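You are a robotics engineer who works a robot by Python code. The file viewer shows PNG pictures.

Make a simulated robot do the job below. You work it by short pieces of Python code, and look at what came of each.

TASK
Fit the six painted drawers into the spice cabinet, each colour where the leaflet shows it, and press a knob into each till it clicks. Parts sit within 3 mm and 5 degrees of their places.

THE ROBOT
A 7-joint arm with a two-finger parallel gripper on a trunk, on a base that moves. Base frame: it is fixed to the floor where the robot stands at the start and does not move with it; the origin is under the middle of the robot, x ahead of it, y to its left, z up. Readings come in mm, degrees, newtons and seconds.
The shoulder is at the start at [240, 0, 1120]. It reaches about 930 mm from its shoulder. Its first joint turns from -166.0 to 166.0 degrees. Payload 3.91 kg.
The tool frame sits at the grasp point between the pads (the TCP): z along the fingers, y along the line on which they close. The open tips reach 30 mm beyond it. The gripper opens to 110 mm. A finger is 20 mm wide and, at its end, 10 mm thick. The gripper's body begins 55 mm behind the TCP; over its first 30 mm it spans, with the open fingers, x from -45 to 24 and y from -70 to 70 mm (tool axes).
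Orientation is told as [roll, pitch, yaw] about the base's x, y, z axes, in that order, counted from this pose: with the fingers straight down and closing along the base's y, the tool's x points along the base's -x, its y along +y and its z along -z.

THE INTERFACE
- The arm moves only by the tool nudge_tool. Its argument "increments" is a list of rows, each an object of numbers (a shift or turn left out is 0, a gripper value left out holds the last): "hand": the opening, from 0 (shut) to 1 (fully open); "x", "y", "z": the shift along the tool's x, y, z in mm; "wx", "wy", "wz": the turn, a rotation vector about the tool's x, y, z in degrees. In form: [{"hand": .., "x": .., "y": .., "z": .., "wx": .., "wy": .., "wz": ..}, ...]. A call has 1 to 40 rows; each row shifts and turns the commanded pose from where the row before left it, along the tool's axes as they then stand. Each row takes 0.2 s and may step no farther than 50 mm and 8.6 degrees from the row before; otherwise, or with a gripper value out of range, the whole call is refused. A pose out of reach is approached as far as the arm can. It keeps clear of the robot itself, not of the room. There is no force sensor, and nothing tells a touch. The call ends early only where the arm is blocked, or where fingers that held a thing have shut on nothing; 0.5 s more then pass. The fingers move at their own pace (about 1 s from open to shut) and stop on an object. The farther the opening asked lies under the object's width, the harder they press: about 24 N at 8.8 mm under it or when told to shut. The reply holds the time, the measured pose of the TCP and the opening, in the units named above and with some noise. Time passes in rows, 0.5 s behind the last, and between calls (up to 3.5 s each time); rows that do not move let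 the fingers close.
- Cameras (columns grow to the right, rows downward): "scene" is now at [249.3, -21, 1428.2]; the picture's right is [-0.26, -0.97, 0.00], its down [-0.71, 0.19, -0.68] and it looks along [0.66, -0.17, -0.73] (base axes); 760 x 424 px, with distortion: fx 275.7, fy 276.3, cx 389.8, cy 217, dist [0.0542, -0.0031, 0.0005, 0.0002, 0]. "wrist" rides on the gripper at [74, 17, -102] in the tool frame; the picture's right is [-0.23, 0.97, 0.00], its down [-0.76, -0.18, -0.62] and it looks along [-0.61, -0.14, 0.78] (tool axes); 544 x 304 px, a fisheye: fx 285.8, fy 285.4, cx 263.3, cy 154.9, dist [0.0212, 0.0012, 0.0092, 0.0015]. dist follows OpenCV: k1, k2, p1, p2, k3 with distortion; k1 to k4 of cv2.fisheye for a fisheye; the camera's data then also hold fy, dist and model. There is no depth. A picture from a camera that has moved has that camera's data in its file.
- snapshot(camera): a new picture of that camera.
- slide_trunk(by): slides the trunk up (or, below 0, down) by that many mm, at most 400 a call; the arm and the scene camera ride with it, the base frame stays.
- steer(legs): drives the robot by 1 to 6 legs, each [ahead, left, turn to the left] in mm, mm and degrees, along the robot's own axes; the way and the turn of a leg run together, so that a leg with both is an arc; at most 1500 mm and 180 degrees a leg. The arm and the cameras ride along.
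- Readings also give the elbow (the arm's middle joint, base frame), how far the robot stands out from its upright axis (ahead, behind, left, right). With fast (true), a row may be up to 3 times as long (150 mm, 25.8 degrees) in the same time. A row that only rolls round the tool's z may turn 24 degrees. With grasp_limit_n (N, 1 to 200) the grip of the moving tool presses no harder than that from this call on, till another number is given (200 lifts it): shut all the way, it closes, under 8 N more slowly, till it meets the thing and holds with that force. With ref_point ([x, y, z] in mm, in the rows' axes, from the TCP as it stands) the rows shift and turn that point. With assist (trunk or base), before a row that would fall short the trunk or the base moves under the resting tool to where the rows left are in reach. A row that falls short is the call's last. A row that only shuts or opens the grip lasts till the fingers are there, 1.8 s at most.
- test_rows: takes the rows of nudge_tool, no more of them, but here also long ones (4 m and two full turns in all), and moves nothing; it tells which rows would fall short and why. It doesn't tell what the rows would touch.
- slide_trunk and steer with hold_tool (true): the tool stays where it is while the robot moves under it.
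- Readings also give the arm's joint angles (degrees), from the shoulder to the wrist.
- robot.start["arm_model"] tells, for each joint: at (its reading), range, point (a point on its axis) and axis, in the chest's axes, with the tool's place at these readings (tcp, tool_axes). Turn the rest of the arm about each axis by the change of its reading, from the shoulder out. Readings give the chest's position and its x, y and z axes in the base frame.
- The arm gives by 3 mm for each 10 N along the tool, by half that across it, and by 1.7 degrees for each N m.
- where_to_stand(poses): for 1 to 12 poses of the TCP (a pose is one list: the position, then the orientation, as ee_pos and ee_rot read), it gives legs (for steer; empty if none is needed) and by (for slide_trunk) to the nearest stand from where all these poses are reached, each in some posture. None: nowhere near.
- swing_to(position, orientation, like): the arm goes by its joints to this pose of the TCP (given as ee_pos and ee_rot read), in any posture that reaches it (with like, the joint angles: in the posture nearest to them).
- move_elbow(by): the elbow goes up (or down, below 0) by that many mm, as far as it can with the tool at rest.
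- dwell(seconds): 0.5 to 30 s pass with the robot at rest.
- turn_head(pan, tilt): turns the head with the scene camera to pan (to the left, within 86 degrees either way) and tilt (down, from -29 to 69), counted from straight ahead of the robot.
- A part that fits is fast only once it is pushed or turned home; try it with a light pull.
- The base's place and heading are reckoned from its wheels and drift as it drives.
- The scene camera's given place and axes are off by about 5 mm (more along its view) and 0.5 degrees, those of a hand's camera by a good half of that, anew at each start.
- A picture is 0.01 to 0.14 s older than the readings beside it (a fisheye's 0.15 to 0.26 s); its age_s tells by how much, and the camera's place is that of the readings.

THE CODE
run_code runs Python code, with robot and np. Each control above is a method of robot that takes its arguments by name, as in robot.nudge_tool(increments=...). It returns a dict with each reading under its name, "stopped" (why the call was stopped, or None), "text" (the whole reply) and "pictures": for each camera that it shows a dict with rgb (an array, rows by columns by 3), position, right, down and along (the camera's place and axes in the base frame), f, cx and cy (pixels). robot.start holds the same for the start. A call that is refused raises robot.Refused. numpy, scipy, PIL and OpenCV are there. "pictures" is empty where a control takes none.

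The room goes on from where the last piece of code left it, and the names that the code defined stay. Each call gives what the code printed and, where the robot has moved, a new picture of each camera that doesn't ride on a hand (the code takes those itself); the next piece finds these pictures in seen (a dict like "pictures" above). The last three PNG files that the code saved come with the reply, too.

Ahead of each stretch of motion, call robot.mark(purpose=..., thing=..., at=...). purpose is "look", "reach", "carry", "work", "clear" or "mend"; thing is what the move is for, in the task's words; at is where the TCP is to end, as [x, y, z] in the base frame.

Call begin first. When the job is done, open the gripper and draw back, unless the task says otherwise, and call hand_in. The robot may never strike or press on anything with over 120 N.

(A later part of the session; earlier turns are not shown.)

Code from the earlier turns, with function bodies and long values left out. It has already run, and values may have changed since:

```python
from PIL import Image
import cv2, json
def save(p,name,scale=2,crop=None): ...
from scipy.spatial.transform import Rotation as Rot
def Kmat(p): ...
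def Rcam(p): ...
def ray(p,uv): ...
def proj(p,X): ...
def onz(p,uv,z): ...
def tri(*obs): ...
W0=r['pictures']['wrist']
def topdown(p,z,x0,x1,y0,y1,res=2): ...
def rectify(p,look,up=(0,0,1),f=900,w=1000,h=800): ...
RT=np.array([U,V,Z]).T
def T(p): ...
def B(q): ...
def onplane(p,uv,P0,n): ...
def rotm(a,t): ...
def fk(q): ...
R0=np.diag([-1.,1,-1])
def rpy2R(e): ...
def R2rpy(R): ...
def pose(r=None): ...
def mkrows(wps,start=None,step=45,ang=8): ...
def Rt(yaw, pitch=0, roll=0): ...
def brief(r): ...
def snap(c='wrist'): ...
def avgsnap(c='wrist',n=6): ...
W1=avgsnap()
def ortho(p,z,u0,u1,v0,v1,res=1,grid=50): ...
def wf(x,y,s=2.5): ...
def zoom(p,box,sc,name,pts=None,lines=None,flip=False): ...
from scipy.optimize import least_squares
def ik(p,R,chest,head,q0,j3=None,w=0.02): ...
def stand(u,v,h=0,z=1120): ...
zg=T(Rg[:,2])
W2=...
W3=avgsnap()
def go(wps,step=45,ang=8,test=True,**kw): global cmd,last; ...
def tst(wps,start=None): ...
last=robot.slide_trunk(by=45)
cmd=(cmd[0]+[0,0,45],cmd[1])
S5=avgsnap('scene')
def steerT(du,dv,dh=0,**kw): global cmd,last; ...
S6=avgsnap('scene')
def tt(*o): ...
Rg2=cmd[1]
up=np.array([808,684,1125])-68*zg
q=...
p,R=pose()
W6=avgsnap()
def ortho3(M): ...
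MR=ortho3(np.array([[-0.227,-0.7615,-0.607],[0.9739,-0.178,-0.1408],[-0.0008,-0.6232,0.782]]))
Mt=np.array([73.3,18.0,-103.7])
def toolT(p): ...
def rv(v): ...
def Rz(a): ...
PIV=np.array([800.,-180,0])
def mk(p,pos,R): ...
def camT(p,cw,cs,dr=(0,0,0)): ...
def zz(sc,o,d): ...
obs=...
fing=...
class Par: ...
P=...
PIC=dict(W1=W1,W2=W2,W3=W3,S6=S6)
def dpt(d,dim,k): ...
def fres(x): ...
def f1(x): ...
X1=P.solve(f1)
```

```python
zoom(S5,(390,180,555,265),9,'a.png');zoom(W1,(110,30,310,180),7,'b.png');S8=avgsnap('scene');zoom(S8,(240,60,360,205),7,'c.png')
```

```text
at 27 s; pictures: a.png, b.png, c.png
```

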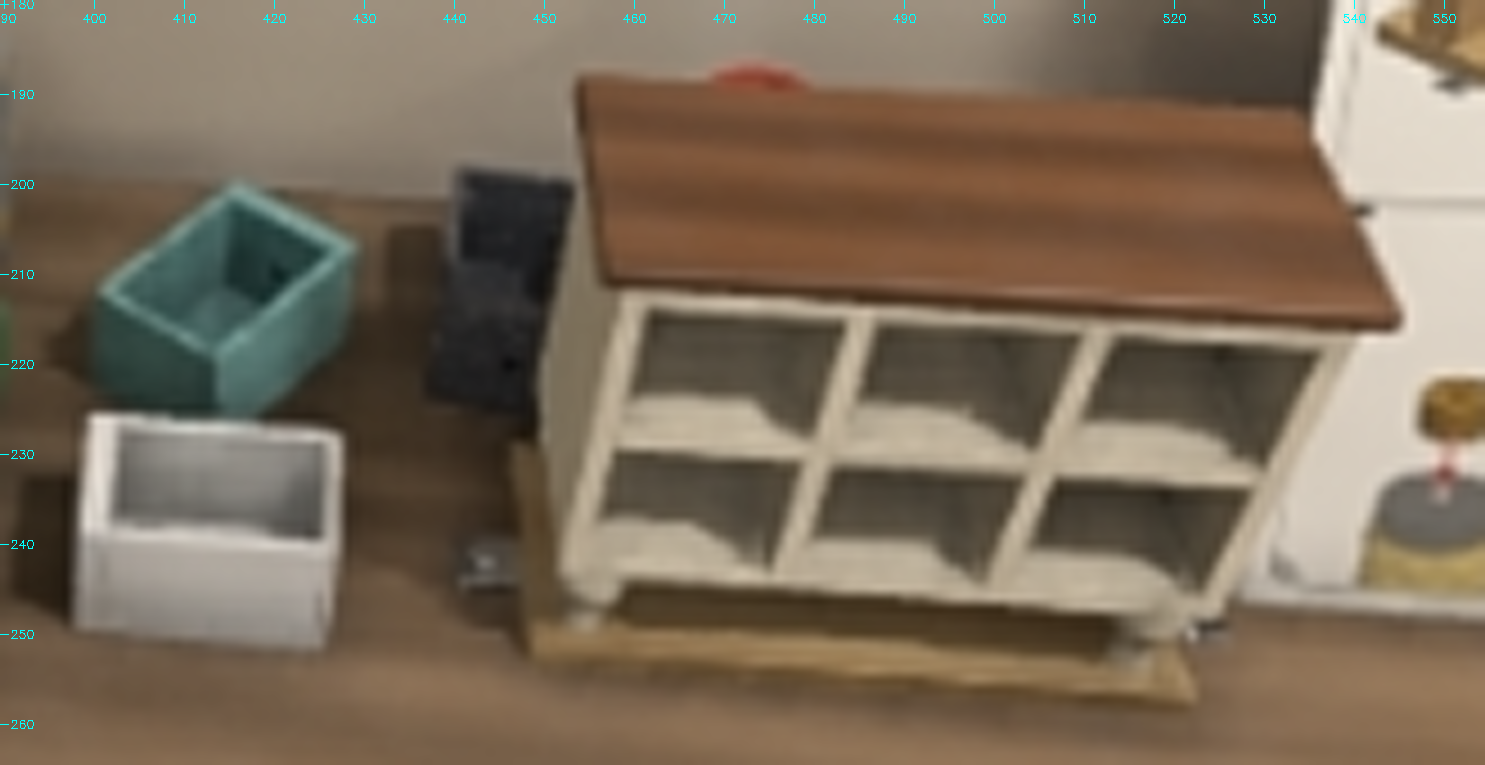

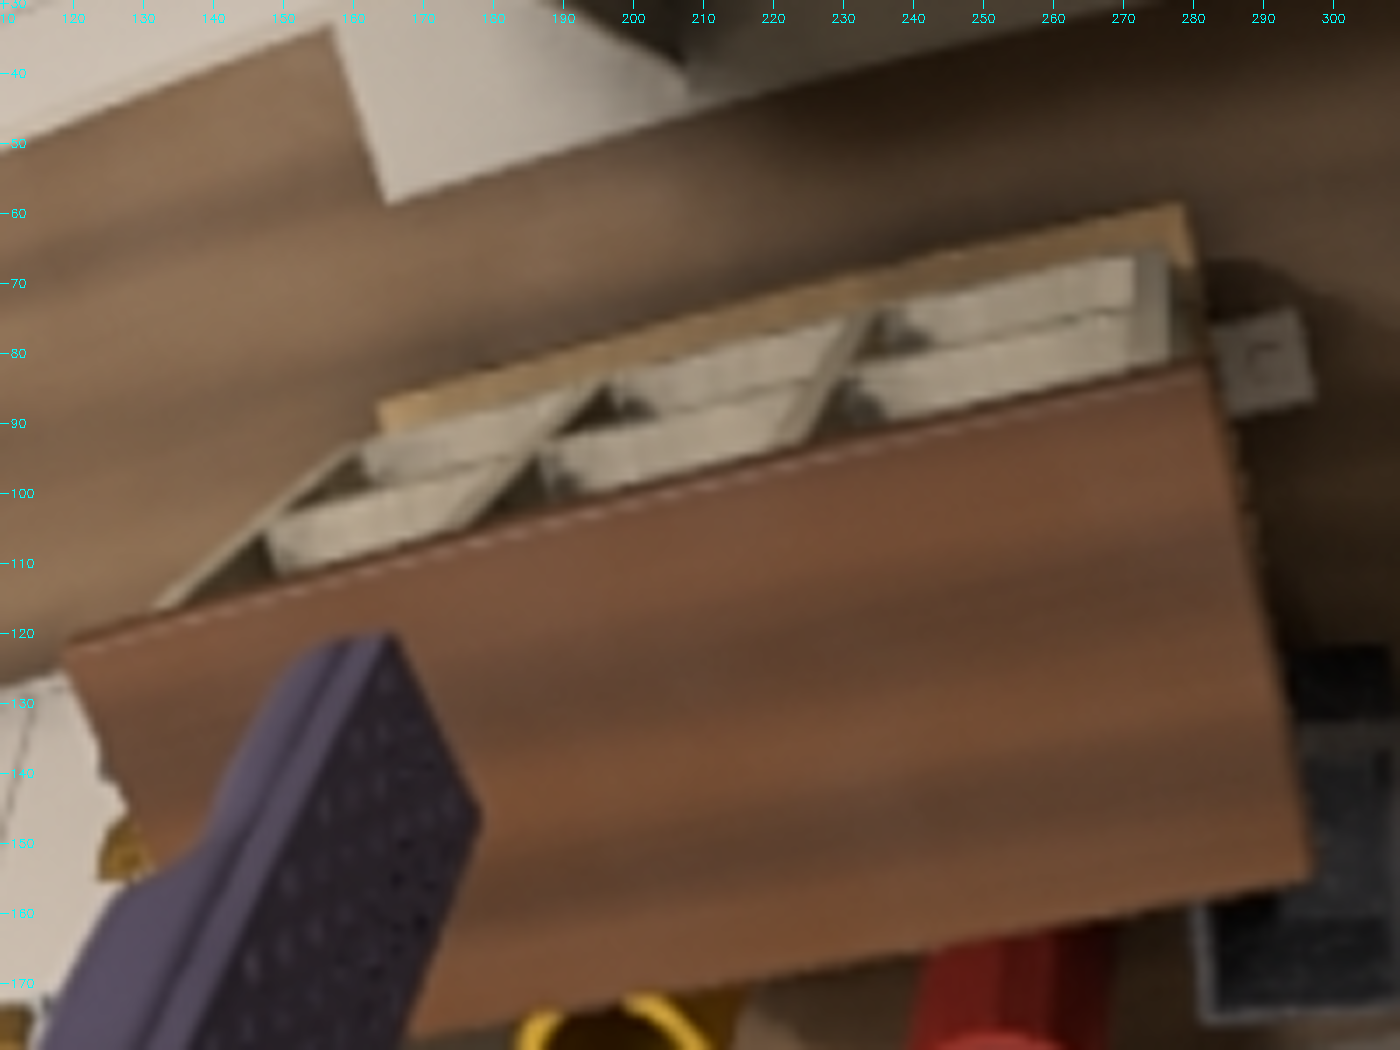

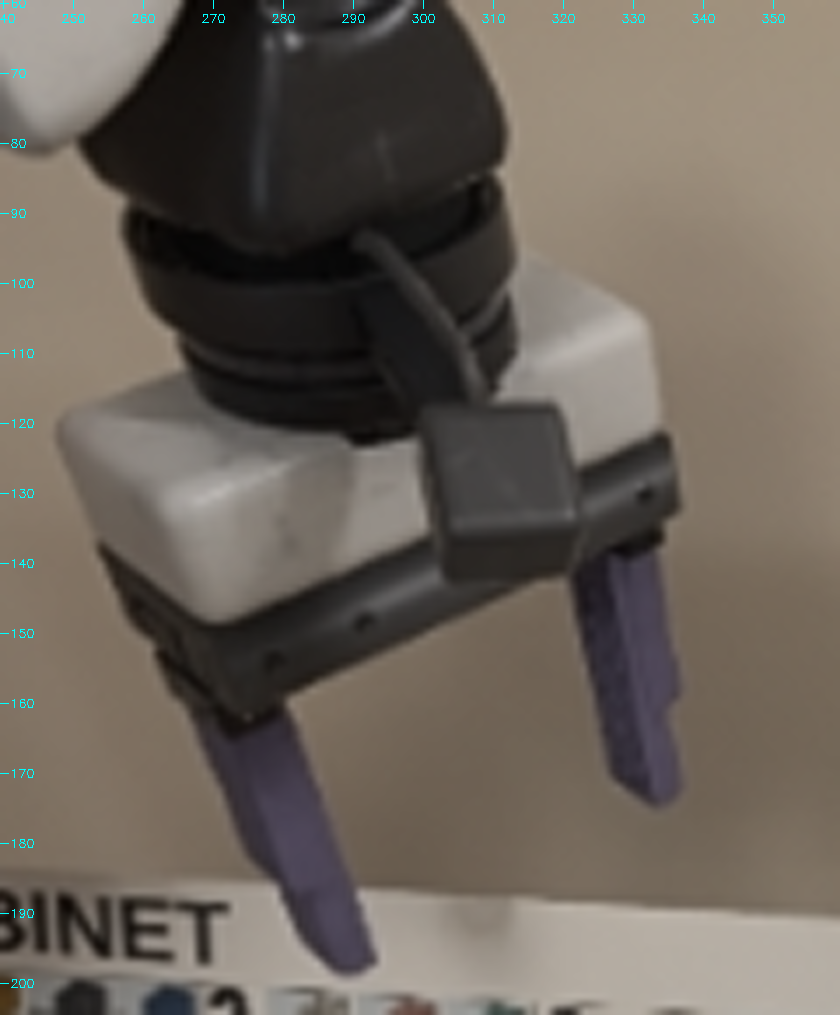

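```python
obs['S5']=zz(9,(390,180),{('white',0,1,1):(90,412),('white',0,-1,1):(80,528),('white',1,-1,1):(344,550),('white',1,1,1):(343,431),('white',1,-1,0):(328,650),('white',0,-1,0):(73,632),
 ('green',0,-1,1):(236,181),('green',0,1,1):(360,247),('green',1,1,1):(217,364),('green',1,-1,1):(95,293),('dark',1,1,1):(456,167),'roofRL':(578,77),'roofFL':(603,278),'roofFR':(1402,318),'bFL':(530,660),'bFR':(1198,701)})
def cellobs(l):
    o={};it=iter(l)
    for row in (1,0):
        for c in (1,0,-1):
            for sd in (1,-1): o[('cab',c,row,sd,1)]=next(it)
    for row in (1,0):
        for c in (1,0,-1): o[('cab',c,row,-1,0)]=next(it)
    return o
obs['S5'].update(zz(9,(390,180),cellobs([(648,309),(849,319),(876,321),(1083,333),(1111,335),(1324,347),(613,450),(803,463),(828,466),(1025,478),(1051,479),(1251,492),(808,447),(1033,460),(1262,471),(772,576),(985,590),(1203,605)])))
obs['S6'].update(zz(7,(560,215),{**cellobs([(443,356),(657,372),(682,375),(902,391),(926,392),(1176,411),(345,469),(543,484),(566,487),(773,503),(796,506),(1014,522),(558,467),(792,487),(1037,504),(452,569),(673,588),(900,607)]),'roofFL':(425,327),'roofFR':(1292,388),'bFL':(164,624),'bFR':(850,688)}))
obs['W1'].update(zz(7,(110,30),{'roofFL':(1203,368),'roofFR':(62,655),'bFL':(1183,203),'bFR':(376,401)}))
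obs['W2'].update(zz(7,(0,60),{'roofFL':(880,210)}));obs['W3'].update(zz(5,(0,0),{'roofFL':(345,730),'bFL':(441,388)}))
PIC['S5']=S5
def cpt(c,cd,k): return np.array([c[0],c[1],c[3]])+Rz(c[2])@np.array([0,k[0]*cd[1]+k[2]*cd[0]/2,k[1]*cd[3]+k[3]*cd[2]])
def pt(x,k): return x[k] if isinstance(k,str) else cpt(x['cab'],x['cd'],k[1:]) if k[0]=='cab' else dpt(x[k[0]],x['dim'],k[1:])
def f1(x):
    e=[fres(x)]
    for n,o in obs.items():
        c=camT(PIC[n],x['cw'],x['cs'],x['dr'] if n=='S6' else (0,0,0))
        if n[0]=='W': c=mk(c,c['position']+x['n'+n][:3],Rcam(c)@rv(x['n'+n][3:]))
        e.append((proj(c,[pt(x,k) for k in o])-np.array(list(o.values()))).ravel()/.4)
    t,R=toolT(W6);c=camT(S8,x['cw'],x['cs'])
    e.append((proj(c,[t+R@[9,40.2,30],t+R@[9,-40.2,30],t+R@[-9,-40.2,30]])-np.array(list(zz(7,(240,60),{1:(377,965),2:(648,805),3:(611,775)}).values()))).ravel()/.7)
    return np.concatenate(e)
nz=([0]*6,[.7]*3+[.15]*3)
P=Par(cw=([0]*6,[3,3,3,.4,.4,.4]),cs=([0]*6,[4,4,8,.5,.5,.5]),dr=([0]*3,[6,6,.5]),dim=([87,57,55,846],20),fg=([9,30,0],[.7,1,.5]),roofRL=([900,-65,1009],50),roofFL=([800,-65,1009],50),roofFR=([800,-290,1009],50),bFL=([800,-65,850],50),bFR=([800,-290,850],50),
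 cab=([800,-175,0,890],50),cd=([58,66,50,58],20),nW1=nz,nW2=nz,nW3=nz,
 white=([830,85,-90],50),green=([975,15,145],50),blue=([860,315,15],50),pink=([815,315,170],50),dark=([925,-75,0],50),yellow=([570,225,-10],50))
X1=P.solve(f1,loss='linear')
```

```text
cw [ 0.66 -3.01  3.62  0.1  -0.22 -0.04] +- [0.47 0.39 0.89 0.12 0.14 0.14]
cs [-0.03  4.43 -6.14  0.2   0.14 -0.31] +- [1.89 1.34 2.02 0.13 0.16 0.13]
dr [ 0.91 -3.07 -0.07] +- [1.25 1.24 0.13]
dim [ 84.1   55.89  46.93 844.09] +- [0.34 0.27 0.7  1.79]
fg [ 9.04 29.16  0.8 ] +- [0.13 0.82 0.36]
roofRL [ 892.15  -64.83 1018.71] +- [1.03 0.72 1.4 ]
roofFL [ 798.73  -65.26 1016.26] +- [0.7  0.58 1.2 ]
roofFR [ 798.98 -282.99 1017.41] +- [1.2  1.63 1.87]
bFL [799.56 -67.93 847.08] +- [0.94 0.78 2.05]
bFR [ 798.91 -280.1   850.68] +- [1.35 1.66 2.5 ]
cab [ 800.8  -173.31    0.28  894.78] +- [1.12 1.12 0.25 1.91]
cd [58.51 65.22 49.05 57.56] +- [0.39 0.3  0.48 0.45]
nW1 [-0.28  1.16  0.68  0.02  0.19  0.15] +- [0.59 0.58 0.6  0.12 0.11 0.11]
nW2 [ 0.34 -0.38  0.41 -0.08 -0.32 -0.03] +- [0.57 0.56 0.61 0.11 0.11 0.11]
nW3 [-0.14 -0.06 -0.99  0.11  0.15 -0.08] +- [0.55 0.55 0.61 0.11 0.11 0.11]
white [828.91  83.26 -90.93] +- [0.96 0.69 0.22]
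green [972.7   12.85 143.64] +- [1.28 0.87 0.25]
blue [856.35 307.92  15.43] +- [1.41 1.23 0.51]
pink [816.49 309.47 168.84] +- [1.35 1.16 0.5 ]
dark [921.8  -66.93  -6.66] +- [1.2  0.99 0.42]
yellow [564.92 216.83  -9.24] +- [1.16 1.01 0.39]
rms 0.79 361
at 27 s; pictures: none, as the robot has not moved
```

```python
ZT=844.
def dgrasp(d,phi=30,x=6,z=42,y=0):
    return np.array([d[0],d[1],ZT])+Rz(d[2])@np.array([x,y,z]),Rt(d[2],phi)
tasks={'yellow':dgrasp(X1['yellow']),'blue':dgrasp(X1['blue']),'dark':dgrasp(X1['dark'],0,35,42,26),'green':dgrasp(X1['green'],-10,15),'pink':dgrasp(X1['pink'],0,12),'white':dgrasp(X1['white'],30),
'insR':(np.array([705,-238,938]),Rt(0,30)),'insL':(np.array([705,-108,938]),Rt(0,30)),'knobL':(np.array([740,-108,920]),Rt(0,54)),'knobR':(np.array([740,-238,920]),Rt(0,54)),'kpick':(np.array([580,300,890]),Rt(8,-36))}
for st in [(74,-101,19.8,1165),(50,-30,19.8,1165)]:
    print(st)
    for n,(p_,R_) in tasks.items():
        out=[]
        for j3 in (60,90):
            best=min([ik(B(p_),R_,*stand(*st),np.array([-40,95,j3,100,60,90,j7]),j3) for j7 in (100,-80)],key=lambda a:a[1]);out.append(best)
        print(' ',n,*out[0],'|',*out[1])
```

```text
(74, -101, 19.8, 1165)
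  yellow [-105.   13.   74.  137.  137.  115. -149.] 9.3 [272.  74. 817.] | [-116.   28.   90.  138.  128.  103. -160.] 0.0 [199. 125. 848.]
  blue [-51.  51.  60.  88. 140.  83. 167.] 0.0 [421. 244. 953.] | [-58.  76.  90.  88. 119.  63. 151.] 0.0 [ 403.  313. 1075.]
  dark [ -3.  68.  60.  57. 125. 100. 162.] 0.0 [ 623.   80. 1046.] | [ -7.  83.  90.  57.  96.  86. 156.] 0.0 [ 633.  107. 1120.]
  green [-14.  64.  60.  66. 124.  94.  16.] 0.0 [ 589.  140. 1025.] | [-19.  82.  90.  66.  96.  77.   9.] 0.0 [ 596.  176. 1114.]
  pink [-46.  61.  60.  76. 128. 108.  15.] 0.0 [ 458.  260. 1003.] | [-52.  81.  90.  76.  99.  88.   7.] 0.0 [ 443.  305. 1110.]
  white [ -37.   53.   60.   85.  102.  103. -108.] 0.0 [485. 213. 962.] | [ -44.   76.   90.   85.   75.   79. -107.] 0.0 [ 483.  278. 1080.]
  insR [ -8.  51.  78. 128. 151. 115. 108.] 5.6 [565.  80. 944.] | [-10.  73.  90. 128. 134. 103.  89.] 0.0 [ 613.  119. 1058.]
  insL [-32.  38.  77. 138. 155. 115. 132.] 6.3 [465. 138. 887.] | [-35.  65.  90. 138. 138. 101. 108.] 0.0 [ 512.  226. 1011.]
  knobL [-38.  68. 103. 139. 164.  89. 102.] 20.9 [ 503.  242. 1025.] | [-53.  21.  98. 139.   7. -89. -33.] 5.4 [368.  89. 828.]
  knobR [  2.  11.  60. 129.  25. -92. -34.] 0.0 [390. -23. 815.] | [ -15.   39.   90.  129.    8. -101.  -62.] 0.0 [504.  82. 886.]
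  kpick [-69.  83.  99.  96.  87. 115. 162.] 6.4 [ 340.  335. 1115.] | [-68.  84. 100.  96.  87. 115. 162.] 1.6 [ 343.  335. 1118.]
(50, -30, 19.8, 1165)
  yellow [-103.   52.   99.  144.  124.   86.  172.] 13.0 [151. 305. 939.] | [-105.   54.  102.  144.  125.   83.  172.] 3.8 [139. 308. 949.]
  blue [-45.  49.  60.  92. 145.  85. 160.] 0.0 [422. 294. 943.] | [-52.  75.  90.  92. 123.  66. 141.] 0.0 [ 413.  370. 1070.]
  dark [  9.  73.  60.  42. 124.  96. 161.] 0.0 [ 622.   83. 1075.] | [  6.  83.  90.  42.  94.  85. 158.] 0.0 [ 629.   98. 1124.]
  green [ -5.  67.  60.  58. 124.  91.  12.] 0.0 [ 594.  163. 1041.] | [-9. 82. 90. 58. 95. 76.  7.] 0.0 [ 603.  191. 1117.]
  pink [-41.  59.  60.  80. 128. 109.   7.] 0.0 [456. 310. 993.] | [-47.  81.  90.  80.  99.  88.  -2.] 0.0 [ 447.  362. 1107.]
  white [ -29.   53.   60.   84.  103.   99. -114.] 0.0 [491. 257. 964.] | [ -36.   76.   90.   84.   76.   75. -114.] 0.0 [ 498.  321. 1080.]
  insR [  8.  49.  69. 116. 157. 115. 110.] 4.5 [554.  76. 939.] | [  2.  78.  90. 116. 131.  99.  86.] 0.0 [ 619.  122. 1089.]
  insL [-16.  41.  72. 130. 157. 115. 124.] 5.8 [493. 166. 902.] | [-21.  72.  90. 130. 135.  99.  98.] 0.0 [ 556.  245. 1052.]
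  knobL [-10.   8.  60. 131.  19. -88. -26.] 0.0 [349.  58. 811.] | [-28.  34.  90. 131.   7. -94. -51.] 0.0 [434. 176. 866.]
  knobR [ 13.  26.  60. 117.  21. -97. -48.] 0.0 [446.  40. 848.] | [   1.   57.   90.  117.   -4. -102.  -80.] 0.0 [569. 116. 967.]
  kpick [-64.  81.  98. 101.  84. 115. 150.] 5.8 [ 348.  399. 1103.] | [-63.  81.  99. 101.  83. 115. 150.] 1.3 [ 350.  399. 1105.]
at 27 s; pictures: none, as the robot has not moved
```

```python
st=(-20,-41,19.8,1100)
for n in ('yellow','blue','insR','insL','knobL','knobR'):
    print(n,*ik(B(tasks[n][0]),tasks[n][1],*stand(*st),np.array([-40,95,85,100,60,90,100]),85))
robot.mark(purpose='reach',thing='yellow drawer',at=B(tasks['yellow'][0]).tolist())
steerT(-162,-366)
last=robot.slide_trunk(by=-65);brief(last);cmd=pose()
S9=avgsnap('scene');W7=avgsnap();zoom(W7,(0,0,544,304),2.5,'w.png')
```

```text
yellow [-85.  61.  85. 137. 117.  85. 164.] 0.0 [157. 354. 927.]
blue [-41.  82.  85.  76. 115.  67. 148.] 0.0 [ 406.  335. 1052.]
insR [  1.  86.  85. 107. 122.  94.  95.] 0.0 [ 555.  119. 1081.]
insL [-19.  86.  85. 119. 121.  90. 102.] 0.0 [ 504.  238. 1076.]
knobL [-21.  63.  85. 123. 163.  91. 112.] 0.0 [470. 223. 940.]
knobR [  1.  70.  85. 111. 162.  96. 100.] 0.0 [535. 117. 980.]
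t 30.5 T [ 599.1  198.2 1230.8] rot [-3.9, -3.3, 30.3] w 80.4 q [-62.1, 113.1, 64.9, 105.6, 62.7, 101.4, 97.2] elbowT [ 279.  360. 1322.] chest [104.1, -27.9, 1165.5]  
base [-27.86 -36.28   0.  ] 0.2
t 31.8 T [ 598.7  196.  1166.8] rot [-3.9, -3.3, 30.3] w 80.4 q [-62.1, 113.2, 64.9, 105.6, 62.7, 101.4, 97.2] elbowT [ 279.  359. 1253.] chest [103.2, -27.5, 1100.4]
at 32 s; pictures: scene, w.png
```

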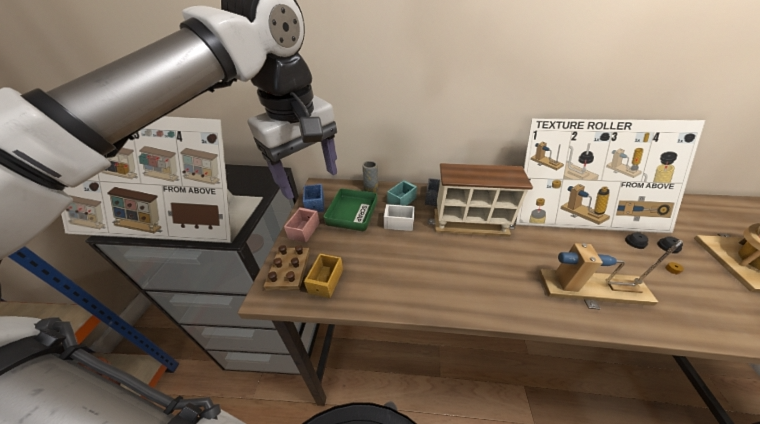

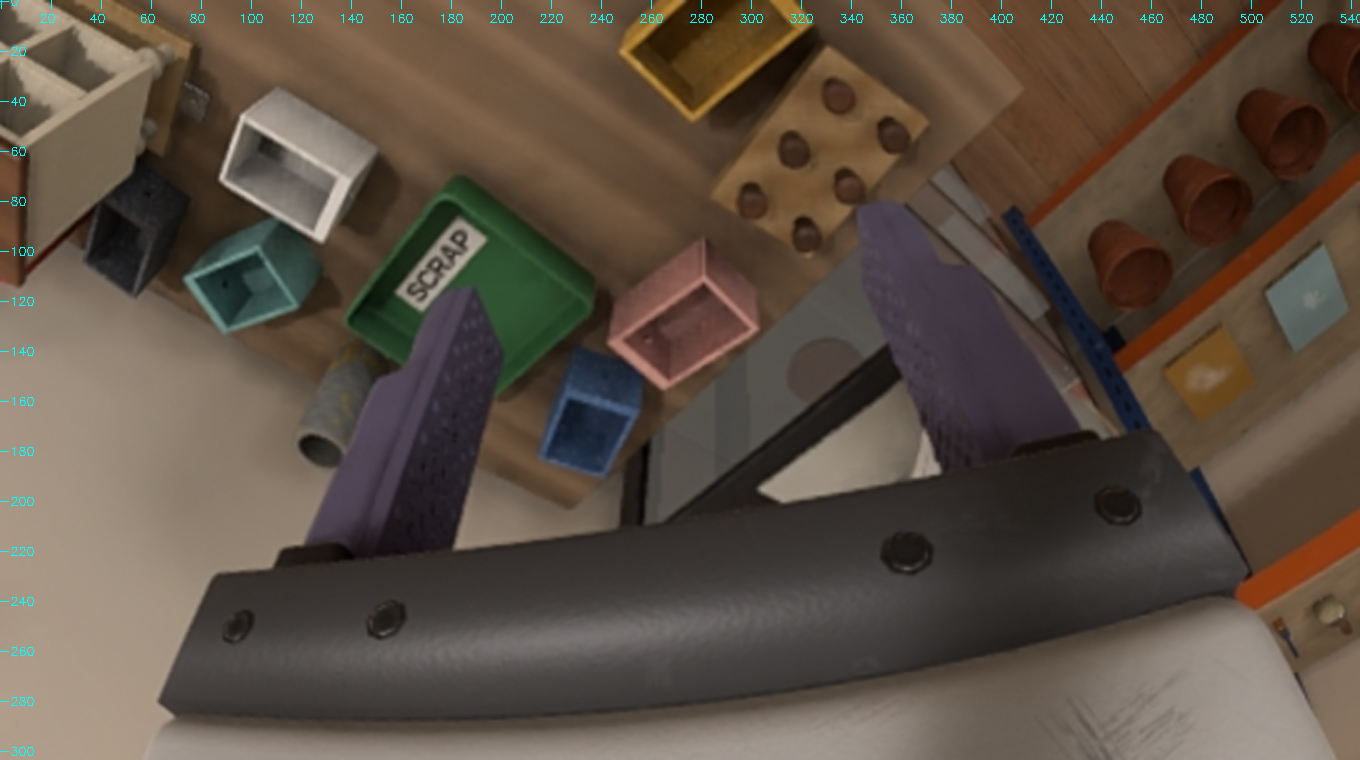

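```python
from scipy.ndimage import map_coordinates, gaussian_filter1d
NAMES=['yellow','blue','dark','white','pink','green']
def boxedges(lo,hi):
    E=[]
    for a in range(3):
        o=[i for i in range(3) if i!=a]
        for p in (lo,hi):
            for q in (lo,hi):
                s_=np.zeros((2,3));s_[0,a]=lo[a];s_[1,a]=hi[a];s_[:,o[0]]=p[o[0]];s_[:,o[1]]=q[o[1]];E.append(s_)
    return E
def rect(ps): return [np.array([ps[i],ps[(i+1)%len(ps)]],float) for i in range(len(ps))]
def drawer_model(x):
    L,W,H=x['dim'][:3];t,tf=x['wall']
    lo,hi=np.array([0,-W/2,0]),np.array([L,W/2,H])
    return np.array(boxedges(lo,hi)+rect([(tf,-W/2+t,H),(tf,W/2-t,H),(L-t,W/2-t,H),(L-t,-W/2+t,H)])),[(lo,hi)]
def cab_model(x):
    w,pv,h,pz=x['cd'];E=[]
    for r_ in (0,1):
        for c in (1,0,-1): E+=rect([(0,c*pv-w/2,r_*pz),(0,c*pv+w/2,r_*pz),(0,c*pv+w/2,r_*pz+h),(0,c*pv-w/2,r_*pz+h)])
    hw,zb=x['body']
    E+=[np.array([(0,s_*hw,zb),(0,s_*hw,pz+h)]) for s_ in (1,-1)]+[np.array([(0,-hw+30,zb),(0,hw-30,zb)])]
    return np.array(E),[(np.array([0,-hw,zb]),np.array([90,hw,116])),(np.array([-2.5,-109,114]),np.array([92,109,123]))]
def viewcam(x,v):
    c=camT(v['p'],x['cw'],x['cs'],x[v['dr']] if v['dr'] else (0,0,0));n=x.get('n'+v['name'])
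    return c if n is None else mk(c,c['position']+n[:3],Rcam(c)@rv(n[3:]))
def cam2tool(x,c):
    R=Rcam(c)@(rv(x['cw'][3:6])@MR).T;return c['position']-R@(Mt+x['cw'][:3]),R
def objpose(x,st,c=None):
    if st[0]=='table': d=x[st[1]];return np.array([d[0],d[1],x['dim'][3]]),Rz(d[2])
    if st[0]=='cab': d=x['cab'];return np.array([d[0],d[1],d[3]]),Rz(d[2])
    if st[0]=='cell':
        t,R=objpose(x,('cab',));d=x[st[1]];return t+R@(np.array([0,st[2]*x['cd'][1],st[3]*x['cd'][3]])+d[:3]),R@rv(d[3:])
    if st[0]=='hand':
        t,R=cam2tool(x,c);d=x[st[1]];return t+R@(st[2]+st[3]@d[:3]),R@st[3]@rv(d[3:])
def scene_model(x,v,c,boxes=False):
    E=[];Bx=[];dm=drawer_model(x)
    for st in v['objs']:
        e,b=cab_model(x) if st[0]=='cab' else dm
        t,R=objpose(x,st,c);E.append(e@R.T+t);Bx+=[(t,R,lo,hi) for lo,hi in b]
    E=np.concatenate(E)
    if not boxes: return E
    if v['p']['model']=='fisheye':
        t,R=cam2tool(x,c);w=v['w']/2
        for lo,hi in [((-46,-74,-85),(26,74,-52)),((-11,w-1,-55),(11,w+12,31)),((-11,-w-12,-55),(11,-w+1,31)),((-11,w,-55),(12,w+18,8)),((-11,-w-18,-55),(12,-w,8))]: Bx.append((t,R,np.array(lo),np.array(hi)))
    return E,Bx
def visible(o,X,Bx):
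    ok=np.ones(len(X),bool)
    for t,R,lo,hi in Bx:
        a=(o-t)@R;d=(X-o)@R;d[np.abs(d)<1e-9]=1e-9
        t0=(lo+.15-a)/d;t1=(hi-.15-a)/d
        tn=np.minimum(t0,t1).max(1);tf=np.maximum(t0,t1).min(1)
        ok&=~((tn<tf)&(tn<1)&(tf>0))
    return ok
def measure(x,v,k=2.5,thr=3.0):
    c=viewcam(x,v);E,Bx=scene_model(x,v,c,True);im=v['p']['rgb'].astype(float);Hh,Ww=im.shape[:2];M=[]
    ss=np.arange(-k-2,k+2.01,.25)
    for i,(a,b) in enumerate(E):
        if i in v.get('skip',()) or min((a-c['position'])@c['along'],(b-c['position'])@c['along'])<20: continue
        Lp=np.linalg.norm(proj(c,a)-proj(c,b))
        if Lp<9 or Lp>1500: continue
        ts=np.linspace(2.5/Lp,1-2.5/Lp,int(min(Lp-4,120)));X=a+ts[:,None]*(b-a);uv=proj(c,X)
        ok=visible(c['position'],X,Bx)&(uv[:,0]>4)&(uv[:,0]<Ww-5)&(uv[:,1]>4)&(uv[:,1]<Hh-5)
        if 'mask' in v: ok&=v['mask'](uv[:,0],uv[:,1])
        if ok.sum()<5: continue
        ts,X,uv=ts[ok],X[ok],uv[ok];tg=proj(c,X+1e-3*(b-a))-uv;tg/=np.linalg.norm(tg,axis=1)[:,None];nr=np.c_[-tg[:,1],tg[:,0]]
        S=uv[:,None]+ss[None,:,None]*nr[:,None]
        pr=np.stack([map_coordinates(im[...,ch],[S[...,1],S[...,0]],order=1,mode='nearest') for ch in range(3)],-1)
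        G=gaussian_filter1d(pr,2,axis=1,order=1)*4
        lam=(ts-ts.mean())/(ts.max()-ts.min())*2;best=None;os_=np.arange(-k,k+.01,.05)
        for sl in np.arange(-k/2,k/2+.01,.1):
            idx=np.clip((os_[None]+sl*lam[:,None]-ss[0])*4,0,len(ss)-1.001);i0=idx.astype(int);fr=(idx-i0)[...,None];ar=np.arange(len(ts))[:,None]
            g=np.linalg.norm((G[ar,i0]*(1-fr)+G[ar,i0+1]*fr).mean(0),axis=-1)/1.732;g=gaussian_filter1d(g,3,mode='nearest')
            for j in np.where((g[1:-1]>g[:-2])&(g[1:-1]>=g[2:])&(g[1:-1]>thr))[0]+1:
                sc=np.sqrt(g[j])*np.exp(-.5*(os_[j]/(k*.6))**2)*np.exp(-.02*sl**2)
                if best is None or sc>best[0]: best=(sc,os_[j],sl,g[j])
        if best is None: continue
        for q in (.2,.8):
            j=int(q*(len(ts)-1)+.5);M.append((i,ts[j],*(uv[j]+(best[1]+best[2]*lam[j])*nr[j]),*nr[j],.25+1.5/len(ts)+1/best[3]))
    v['M']=np.array(M).reshape(-1,7)
def vres(x,v):
    c=viewcam(x,v);E=scene_model(x,v,c);M=v['M'];i=M[:,0].astype(int)
    X=E[i,0]+M[:,1:2]*(E[i,1]-E[i,0])
    e=((proj(c,X)-M[:,2:4])*M[:,4:6]).sum(1)/M[:,6] if len(M) else np.zeros(0)
    return np.r_[e,v['extra'](x,c)] if 'extra' in v else e
def overlay(x,v,name,box=None,sc=2.5,flip=False):
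    c=viewcam(x,v);E,Bx=scene_model(x,v,c,True);Hh,Ww=v['p']['rgb'].shape[:2];x0,y0,x1,y1=box or (0,0,Ww,Hh)
    zoom(v['p'],(x0,y0,x1,y1),sc,name);im=np.array(Image.open(name))
    f=lambda uv:(int(round((uv[0]-x0+.5)*sc-.5)),int(round((uv[1]-y0+.5)*sc-.5)))
    for a,b in E:
        if min((a-c['position'])@c['along'],(b-c['position'])@c['along'])<20: continue
        n=int(min(200,np.linalg.norm(proj(c,a)-proj(c,b))*sc/7))+2
        X=a+np.linspace(0,1,n)[:,None]*(b-a);X=X[visible(c['position'],X,Bx)]
        if len(X):
            for uv in proj(c,X):
                if abs(uv).max()<2000: cv2.circle(im,f(uv),0,(0,255,0),1)
    for m in v.get('M',[]): cv2.circle(im,f(m[2:4]),1,(255,0,255),1)
    Image.fromarray(im[::-1,::-1] if flip else im).save(name)
X={k:v.copy() for k,v in X1.items()};X.update(wall=np.array([4.,9]),body=np.array([101.,-7]))
PRI=dict(cw=(np.zeros(6),[3,3,3,.4,.4,.4]),cs=(np.zeros(6),[4,4,8,.5,.5,.5]))
def setp(k,val,sg): X[k]=np.array(val,float);PRI[k]=(np.array(val,float),sg)
for k in ['dim','cd','wall','body','cab']+NAMES: setp(k,X[k],5)
setp('fg',[9,30,0],[.7,1,.7]);PRI['dr']=(np.zeros(3),[6,6,.5])
VW={}
def addview(name,p,dr,objs,w=None,**kw):
    VW[name]=dict(name=name,p=p,dr=dr,objs=list(objs),w=last['grip_width'] if w is None else w,**kw)
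    setp('n'+name,[0]*6,[.5]*3+[.12]*3);return VW[name]
def fit(views,free,ks=(3,1.5),extra=None,show=True,remeasure=None):
    vs=[VW[n] for n in views];free=list(free)+['n'+n for n in views]
    off=np.cumsum([0]+[len(X[k]) for k in free]);sl={k:slice(off[i],off[i+1]) for i,k in enumerate(free)}
    m0=np.concatenate([PRI[k][0] for k in free]);sg=np.concatenate([np.ones(len(X[k]))*PRI[k][1] for k in free])
    class Spy(dict):
        def __getitem__(s,k): s.used.add(k);return dict.__getitem__(s,k)
        def get(s,k): s.used.add(k);return dict.get(s,k)
    fs=[(lambda x,v=v:vres(x,v)) for v in vs]+([extra] if extra else [])
    for k_ in ks:
        for v in vs:
            if k_ and (remeasure is None or v['name'] in remeasure or 'M' not in v): measure(X,v,k_)
        for it in range(4):
            z=np.concatenate([X[k] for k in free]);Js=[];es=[]
            for f in fs:
                sp=Spy(X);sp.used=set();e=f(sp);J=np.zeros((len(e),len(z)))
                for k in sp.used&set(free):
                    for j in range(len(X[k])):
                        x=dict(X);x[k]=X[k].copy();x[k][j]+=1e-3;J[:,sl[k].start+j]=(f(x)-e)/1e-3
                Js.append(J);es.append(e)
            J=np.vstack(Js);e=np.concatenate(es);dz=np.zeros(len(z))
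            for r_ in range(12):
                w=1/(1+((e+J@dz)/(1.5 if r_>3 else 5))**2)
                Hs=(J*w[:,None]).T@J+np.diag(1/sg**2);dz=-np.linalg.solve(Hs,J.T@(w*e)+(z-m0)/sg**2)
            for k in free: X[k]=(z+dz)[sl[k]]
            if np.abs(dz).max()<.05: break
    sd=np.sqrt(np.diag(np.linalg.inv(Hs)))
    for k in free:
        if show is True or k in show: print(k,X[k],'+-',sd[sl[k]])
    print('res',[(v['name'],len(v['M']),round(float(np.median(np.abs(vres(X,v)))),2)) for v in vs if len(v['M'])])
OBJ={'cab':('cab',),**{n:('table',n) for n in NAMES}}
addview('W1',W1,None,OBJ.values(),110);addview('W2',W2,None,[o for o in OBJ.values() if o[-1] in('cab','white','green','dark')],43.6);addview('W3',W3,None,[o for o in OBJ.values() if o[-1] in('cab','white','green')],3)
addview('S5',S5,None,OBJ.values(),mask=lambda x,y:x>390);addview('S6',S6,'dr',OBJ.values())
setp('dr2',[0,0,0],[8,8,.7])
addview('S9',S9,'dr2',OBJ.values());addview('W7',W7,'dr2',OBJ.values())
import time;t0=time.time()
overlay(X,VW['W7'],'a.png',(0,0,380,200),4)
fit(['S9','W7'],['dr2'],ks=(4,2));print(time.time()-t0)
overlay(X,VW['W7'],'b.png',(0,0,380,200),4);overlay(X,VW['S9'],'c.png',(270,150,550,310),5)
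```

```text
dr2 [ 0.22 -4.94 -0.37] +- [0.67 0.71 0.09]
nS9 [ 0.5   0.15 -0.24 -0.01 -0.04  0.04] +- [0.43 0.47 0.43 0.04 0.06 0.07]
nW7 [-0.49 -0.17  0.31  0.06  0.05  0.09] +- [0.43 0.47 0.35 0.05 0.08 0.07]
res [('S9', 184, 0.5), ('W7', 160, 0.82)]
2.292001724243164
at 32 s; pictures: a.png, b.png, c.png
```

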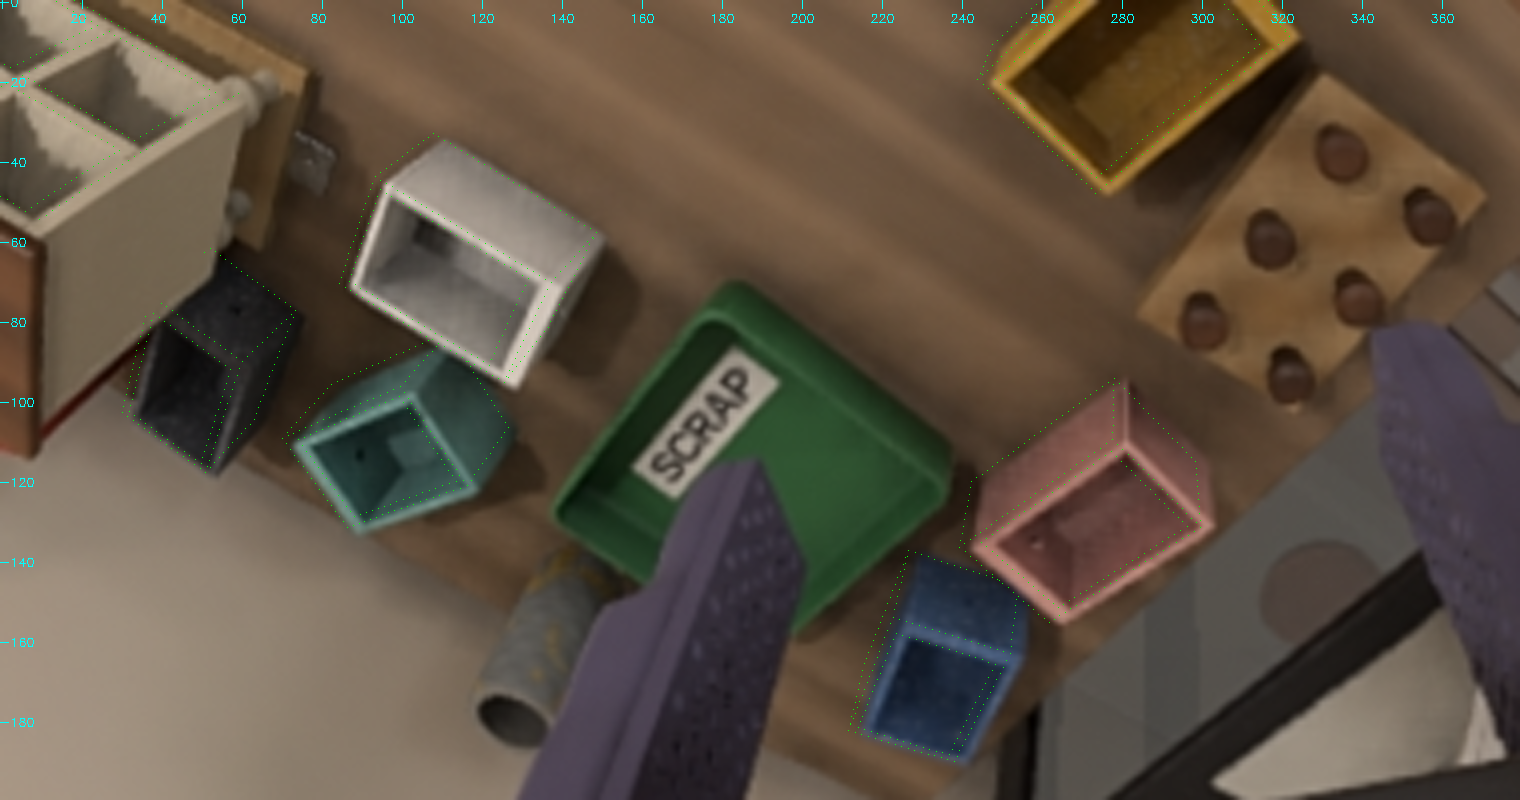

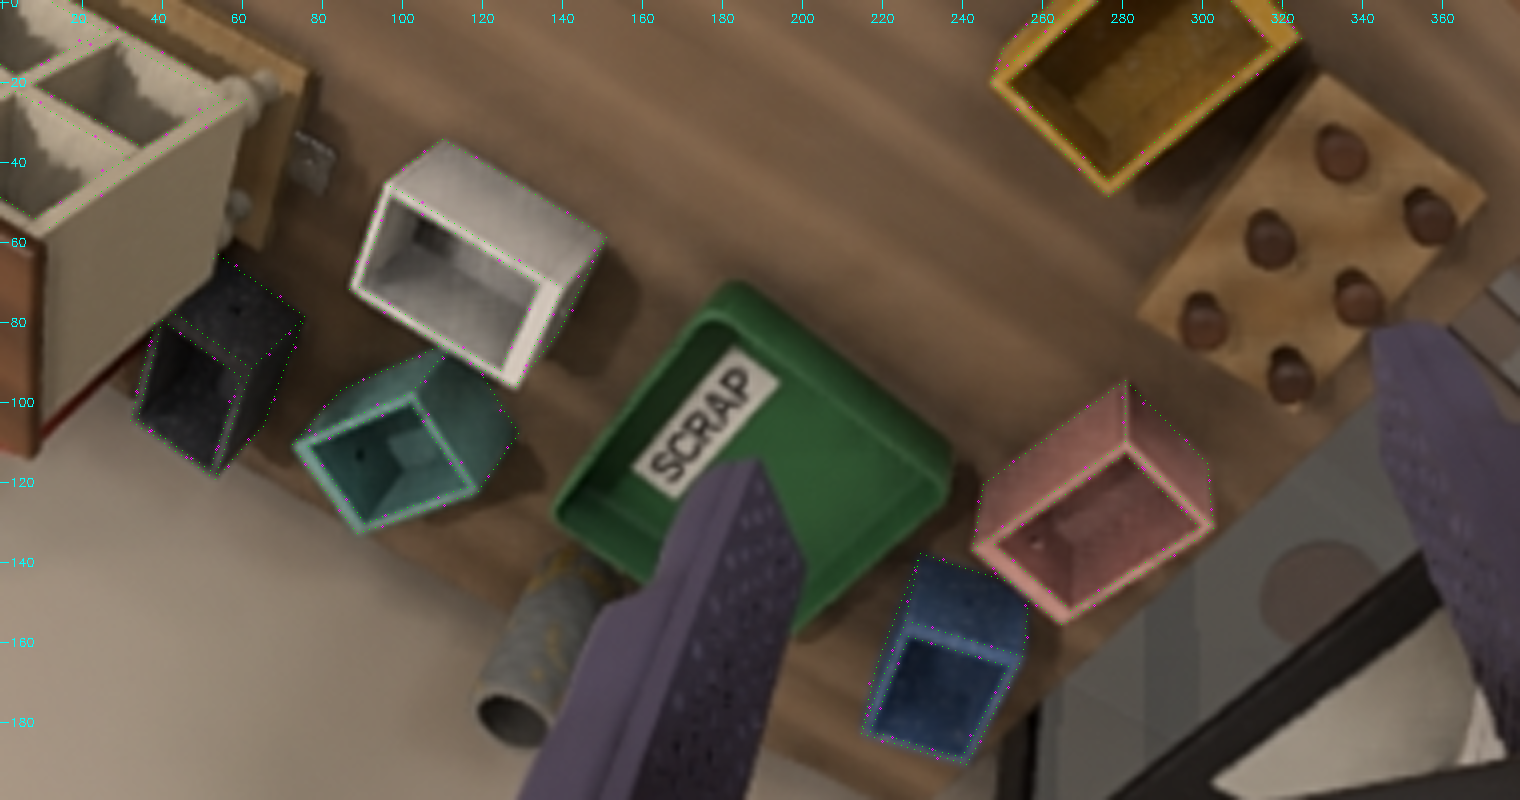

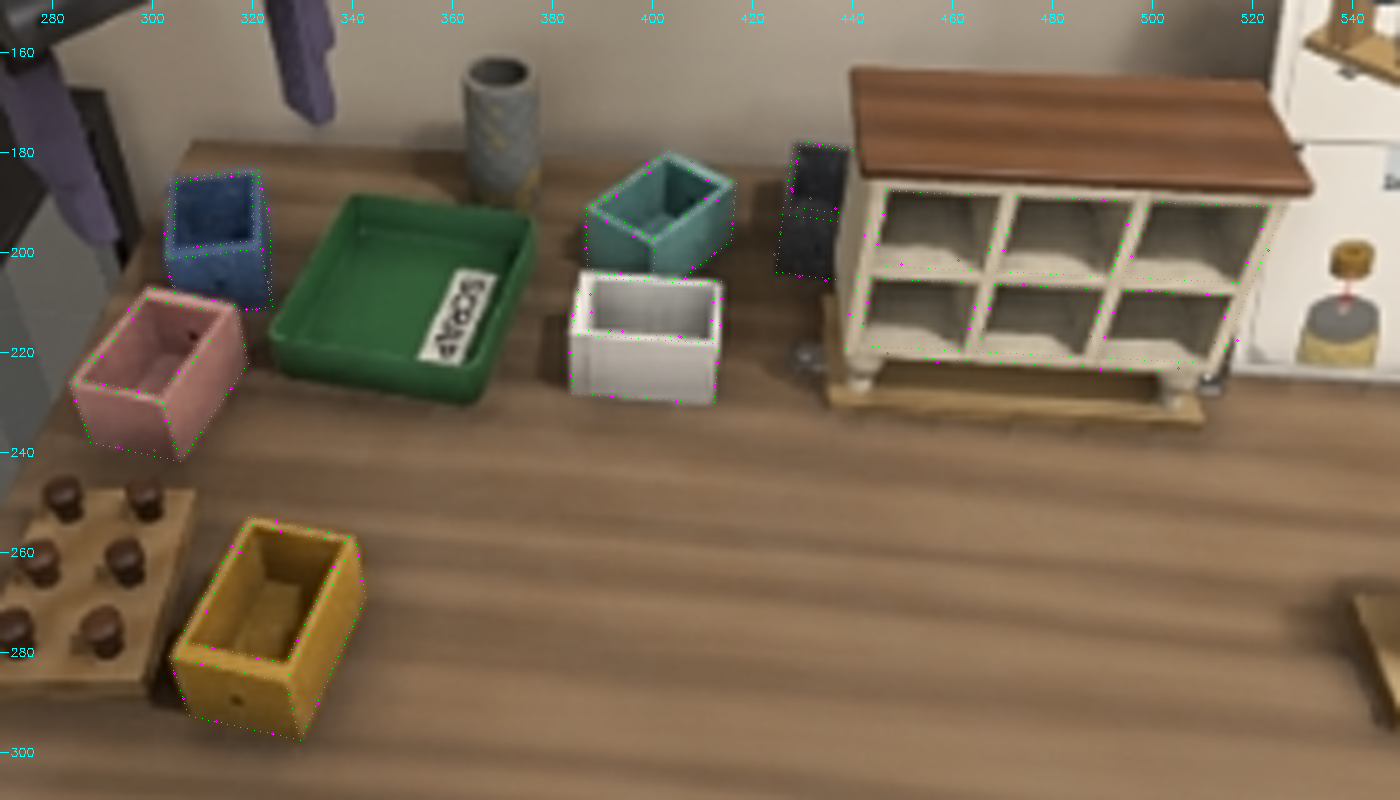

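```python
GLOB=['cw','cs','fg','dim','wall','cd','body','cab']+NAMES
fit(list(VW),GLOB+['dr','dr2'],ks=(2,1.5),extra=fres)
c=viewcam(X,VW['S6']);print('block',onz(c,[(416,386.5),(456.5,386.5),(446.5,327.5)],856))
print('tray',onz(c,[(452.5,245),(449.5,284),(498,251),(502,295)],874))
DR='dr2'
def W2B(p,R=None):
    d=X[DR];D=Rz(d[2]);q=D.T@(np.array(p,float)-PIV-[d[0],d[1],0])+PIV
    return B(q),(None if R is None else RT@D.T@R)
def B2W(p,R):
    d=X[DR];D=Rz(d[2]);return D@(T(p)-PIV)+PIV+[d[0],d[1],0],D@RT.T@R
def Rw(yaw,pitch=0,roll=0): return RT.T@Rt(yaw,pitch,roll)
def cv(wps): return [(*W2B(w[0],w[1]),*w[2:]) for w in wps]
def gow(wps,**k): return go(cv(wps),**k)
def mark(pu,th,p): robot.mark(purpose=pu,thing=th,at=W2B(p)[0].round(1).tolist())
def dg(n,phi=30,x=6,z=42,y=0):
    d=X[n];return np.array([d[0],d[1],X['dim'][3]])+Rz(d[2])@np.array([x,y,z]),Rw(d[2],phi)
pg,Rg_=dg('yellow');pre=dg('yellow',x=-10,z=105)[0]
tst(cv([(pre,Rg_),(pg,Rg_)]))
```

```text
cw [ 0.81 -3.23  3.28 -0.04 -0.13 -0.05] +- [0.42 0.28 0.95 0.08 0.09 0.11]
cs [-0.37  0.72 -5.32 -0.12  0.17 -0.34] +- [1.52 1.37 1.81 0.11 0.13 0.12]
fg [ 9.08 29.56  1.02] +- [0.13 0.87 0.41]
dim [ 85.02  56.35  47.15 843.6 ] +- [0.31 0.22 0.3  1.52]
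wall [4.39 9.2 ] +- [0.08 0.15]
cd [58.06 65.5  51.81 57.9 ] +- [0.26 0.26 0.52 0.39]
body [102.08  -5.19] +- [0.4  0.62]
cab [ 800.93 -174.41    0.28  892.34] +- [0.64 0.62 0.15 1.45]
yellow [563.95 215.13  -9.02] +- [0.93 1.17 0.27]
blue [854.59 306.46  15.81] +- [1.08 1.38 0.34]
dark [920.65 -66.81  -7.06] +- [0.92 0.71 0.39]
white [828.46  82.94 -91.32] +- [0.72 0.72 0.19]
pink [815.21 307.64 168.41] +- [1.01 1.37 0.31]
green [972.06  12.12 143.73] +- [1.04 0.75 0.23]
dr [ 1.48 -4.06  0.08] +- [2.03 2.18 0.16]
dr2 [ 0.13 -5.94 -0.3 ] +- [1.09 1.13 0.12]
nW1 [-0.04  0.53 -0.18 -0.    0.12 -0.01] +- [0.44 0.43 0.43 0.08 0.08 0.08]
nW2 [ 0.32 -0.33  0.53 -0.11 -0.28  0.04] +- [0.43 0.44 0.43 0.08 0.08 0.08]
nW3 [-0.25 -0.02 -0.27  0.13  0.21 -0.  ] +- [0.41 0.41 0.42 0.08 0.08 0.08]
nS5 [ 0.02 -0.06 -0.01 -0.01  0.06 -0.03] +- [0.48 0.49 0.48 0.08 0.09 0.1 ]
nS6 [ 0.01 -0.03 -0.08 -0.02 -0.01  0.01] +- [0.5  0.5  0.47 0.08 0.1  0.1 ]
nS9 [-0.06  0.09  0.09  0.03 -0.04 -0.  ] +- [0.48 0.49 0.47 0.08 0.09 0.09]
nW7 [ 0.06 -0.12 -0.06  0.04  0.01  0.02] +- [0.48 0.49 0.42 0.08 0.09 0.09]
res [('W1', 148, 0.33), ('W2', 60, 0.38), ('W3', 78, 0.37), ('S5', 112, 0.37), ('S6', 198, 0.37), ('S9', 176, 0.35), ('W7', 160, 0.4)]
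block [[570.86 344.41 856.  ]
 [578.73 263.94 856.  ]
 [697.4  274.98 856.  ]]
tray [[942.01 243.29 874.  ]
 [805.03 262.3  874.  ]
 [931.26 115.28 874.  ]
 [785.77 135.15 874.  ]]
10 every row is in reach
at 32 s; pictures: scene
```

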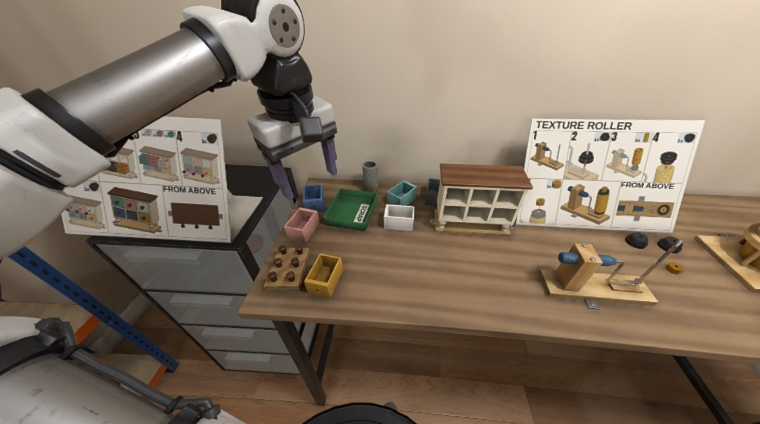

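```python
mark('reach','yellow drawer',pg)
gow([(pre,Rg_,{'hand':72})])
NV=[10]
def look(objs=None,**kw):
    NV[0]+=1;n='V%d'%NV[0];v=addview(n,avgsnap(n=4),DR,[OBJ[o] for o in objs] if objs else OBJ.values(),**kw);v['cmd']=cmd;v['meas']=pose()
    t,R=toolT(v['p']);print(n,'cam-cmd',t-T(cmd[0]),np.degrees(Rot.from_matrix(R@(RT.T@cmd[1]).T).as_rotvec()))
    return v
v=look();overlay(X,v,'a.png')
fit(list(VW),GLOB+['dr','dr2'],ks=(3,1.5),extra=fres,remeasure=[v['name']],show=GLOB+['dr2','n'+v['name']]);overlay(X,v,'b.png',(130,0,400,150),5)
```

```text
t 33.9 T [552.7 222.6 946.4] rot [0.1, -30.1, -28.7] w 72.2 q [-87.0, 81.6, 82.1, 139.1, 101.5, 73.8, 156.5] elbowT [ 134.  397. 1053.] chest [103.5, -27.5, 1100.4]  
   err [ 0.82  1.21 -2.2 ] [ 0.07 -0.11 -0.13]
V11 cam-cmd [-0.29  1.24 -2.16] [ 0.02 -0.16 -0.18]
cw [ 0.84 -3.45  2.75 -0.11 -0.13 -0.05] +- [0.38 0.27 0.89 0.07 0.08 0.11]
cs [-1.51  0.51 -7.33 -0.15  0.27 -0.23] +- [1.43 1.3  1.56 0.1  0.13 0.11]
fg [ 9.08 29.09  1.03] +- [0.13 0.83 0.39]
dim [ 85.41  56.51  47.52 841.59] +- [0.23 0.17 0.24 0.97]
wall [4.38 9.22] +- [0.07 0.14]
cd [58.34 65.81 51.97 58.23] +- [0.22 0.21 0.52 0.37]
body [102.58  -5.36] +- [0.32 0.63]
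cab [ 801.29 -174.91    0.25  890.77] +- [0.61 0.56 0.14 1.05]
yellow [563.38 216.89  -9.19] +- [0.82 0.89 0.2 ]
blue [855.48 308.43  15.8 ] +- [0.98 1.04 0.34]
dark [921.57 -66.75  -7.08] +- [0.8  0.7  0.38]
white [828.98  83.7  -91.31] +- [0.65 0.62 0.18]
pink [815.88 309.63 168.39] +- [0.94 1.01 0.3 ]
green [973.27  12.48 143.72] +- [0.85 0.71 0.22]
dr2 [ 0.1  -4.13 -0.08] +- [1.02 0.95 0.11]
nV11 [-0.39 -0.07  0.48 -0.07  0.23 -0.15] +- [0.44 0.43 0.44 0.08 0.08 0.08]
res [('W1', 148, 0.34), ('W2', 60, 0.39), ('W3', 78, 0.36), ('S5', 112, 0.35), ('S6', 198, 0.36), ('S9', 176, 0.33), ('W7', 160, 0.36), ('V11', 40, 0.68)]
at 34 s; pictures: scene, a.png, b.png
```

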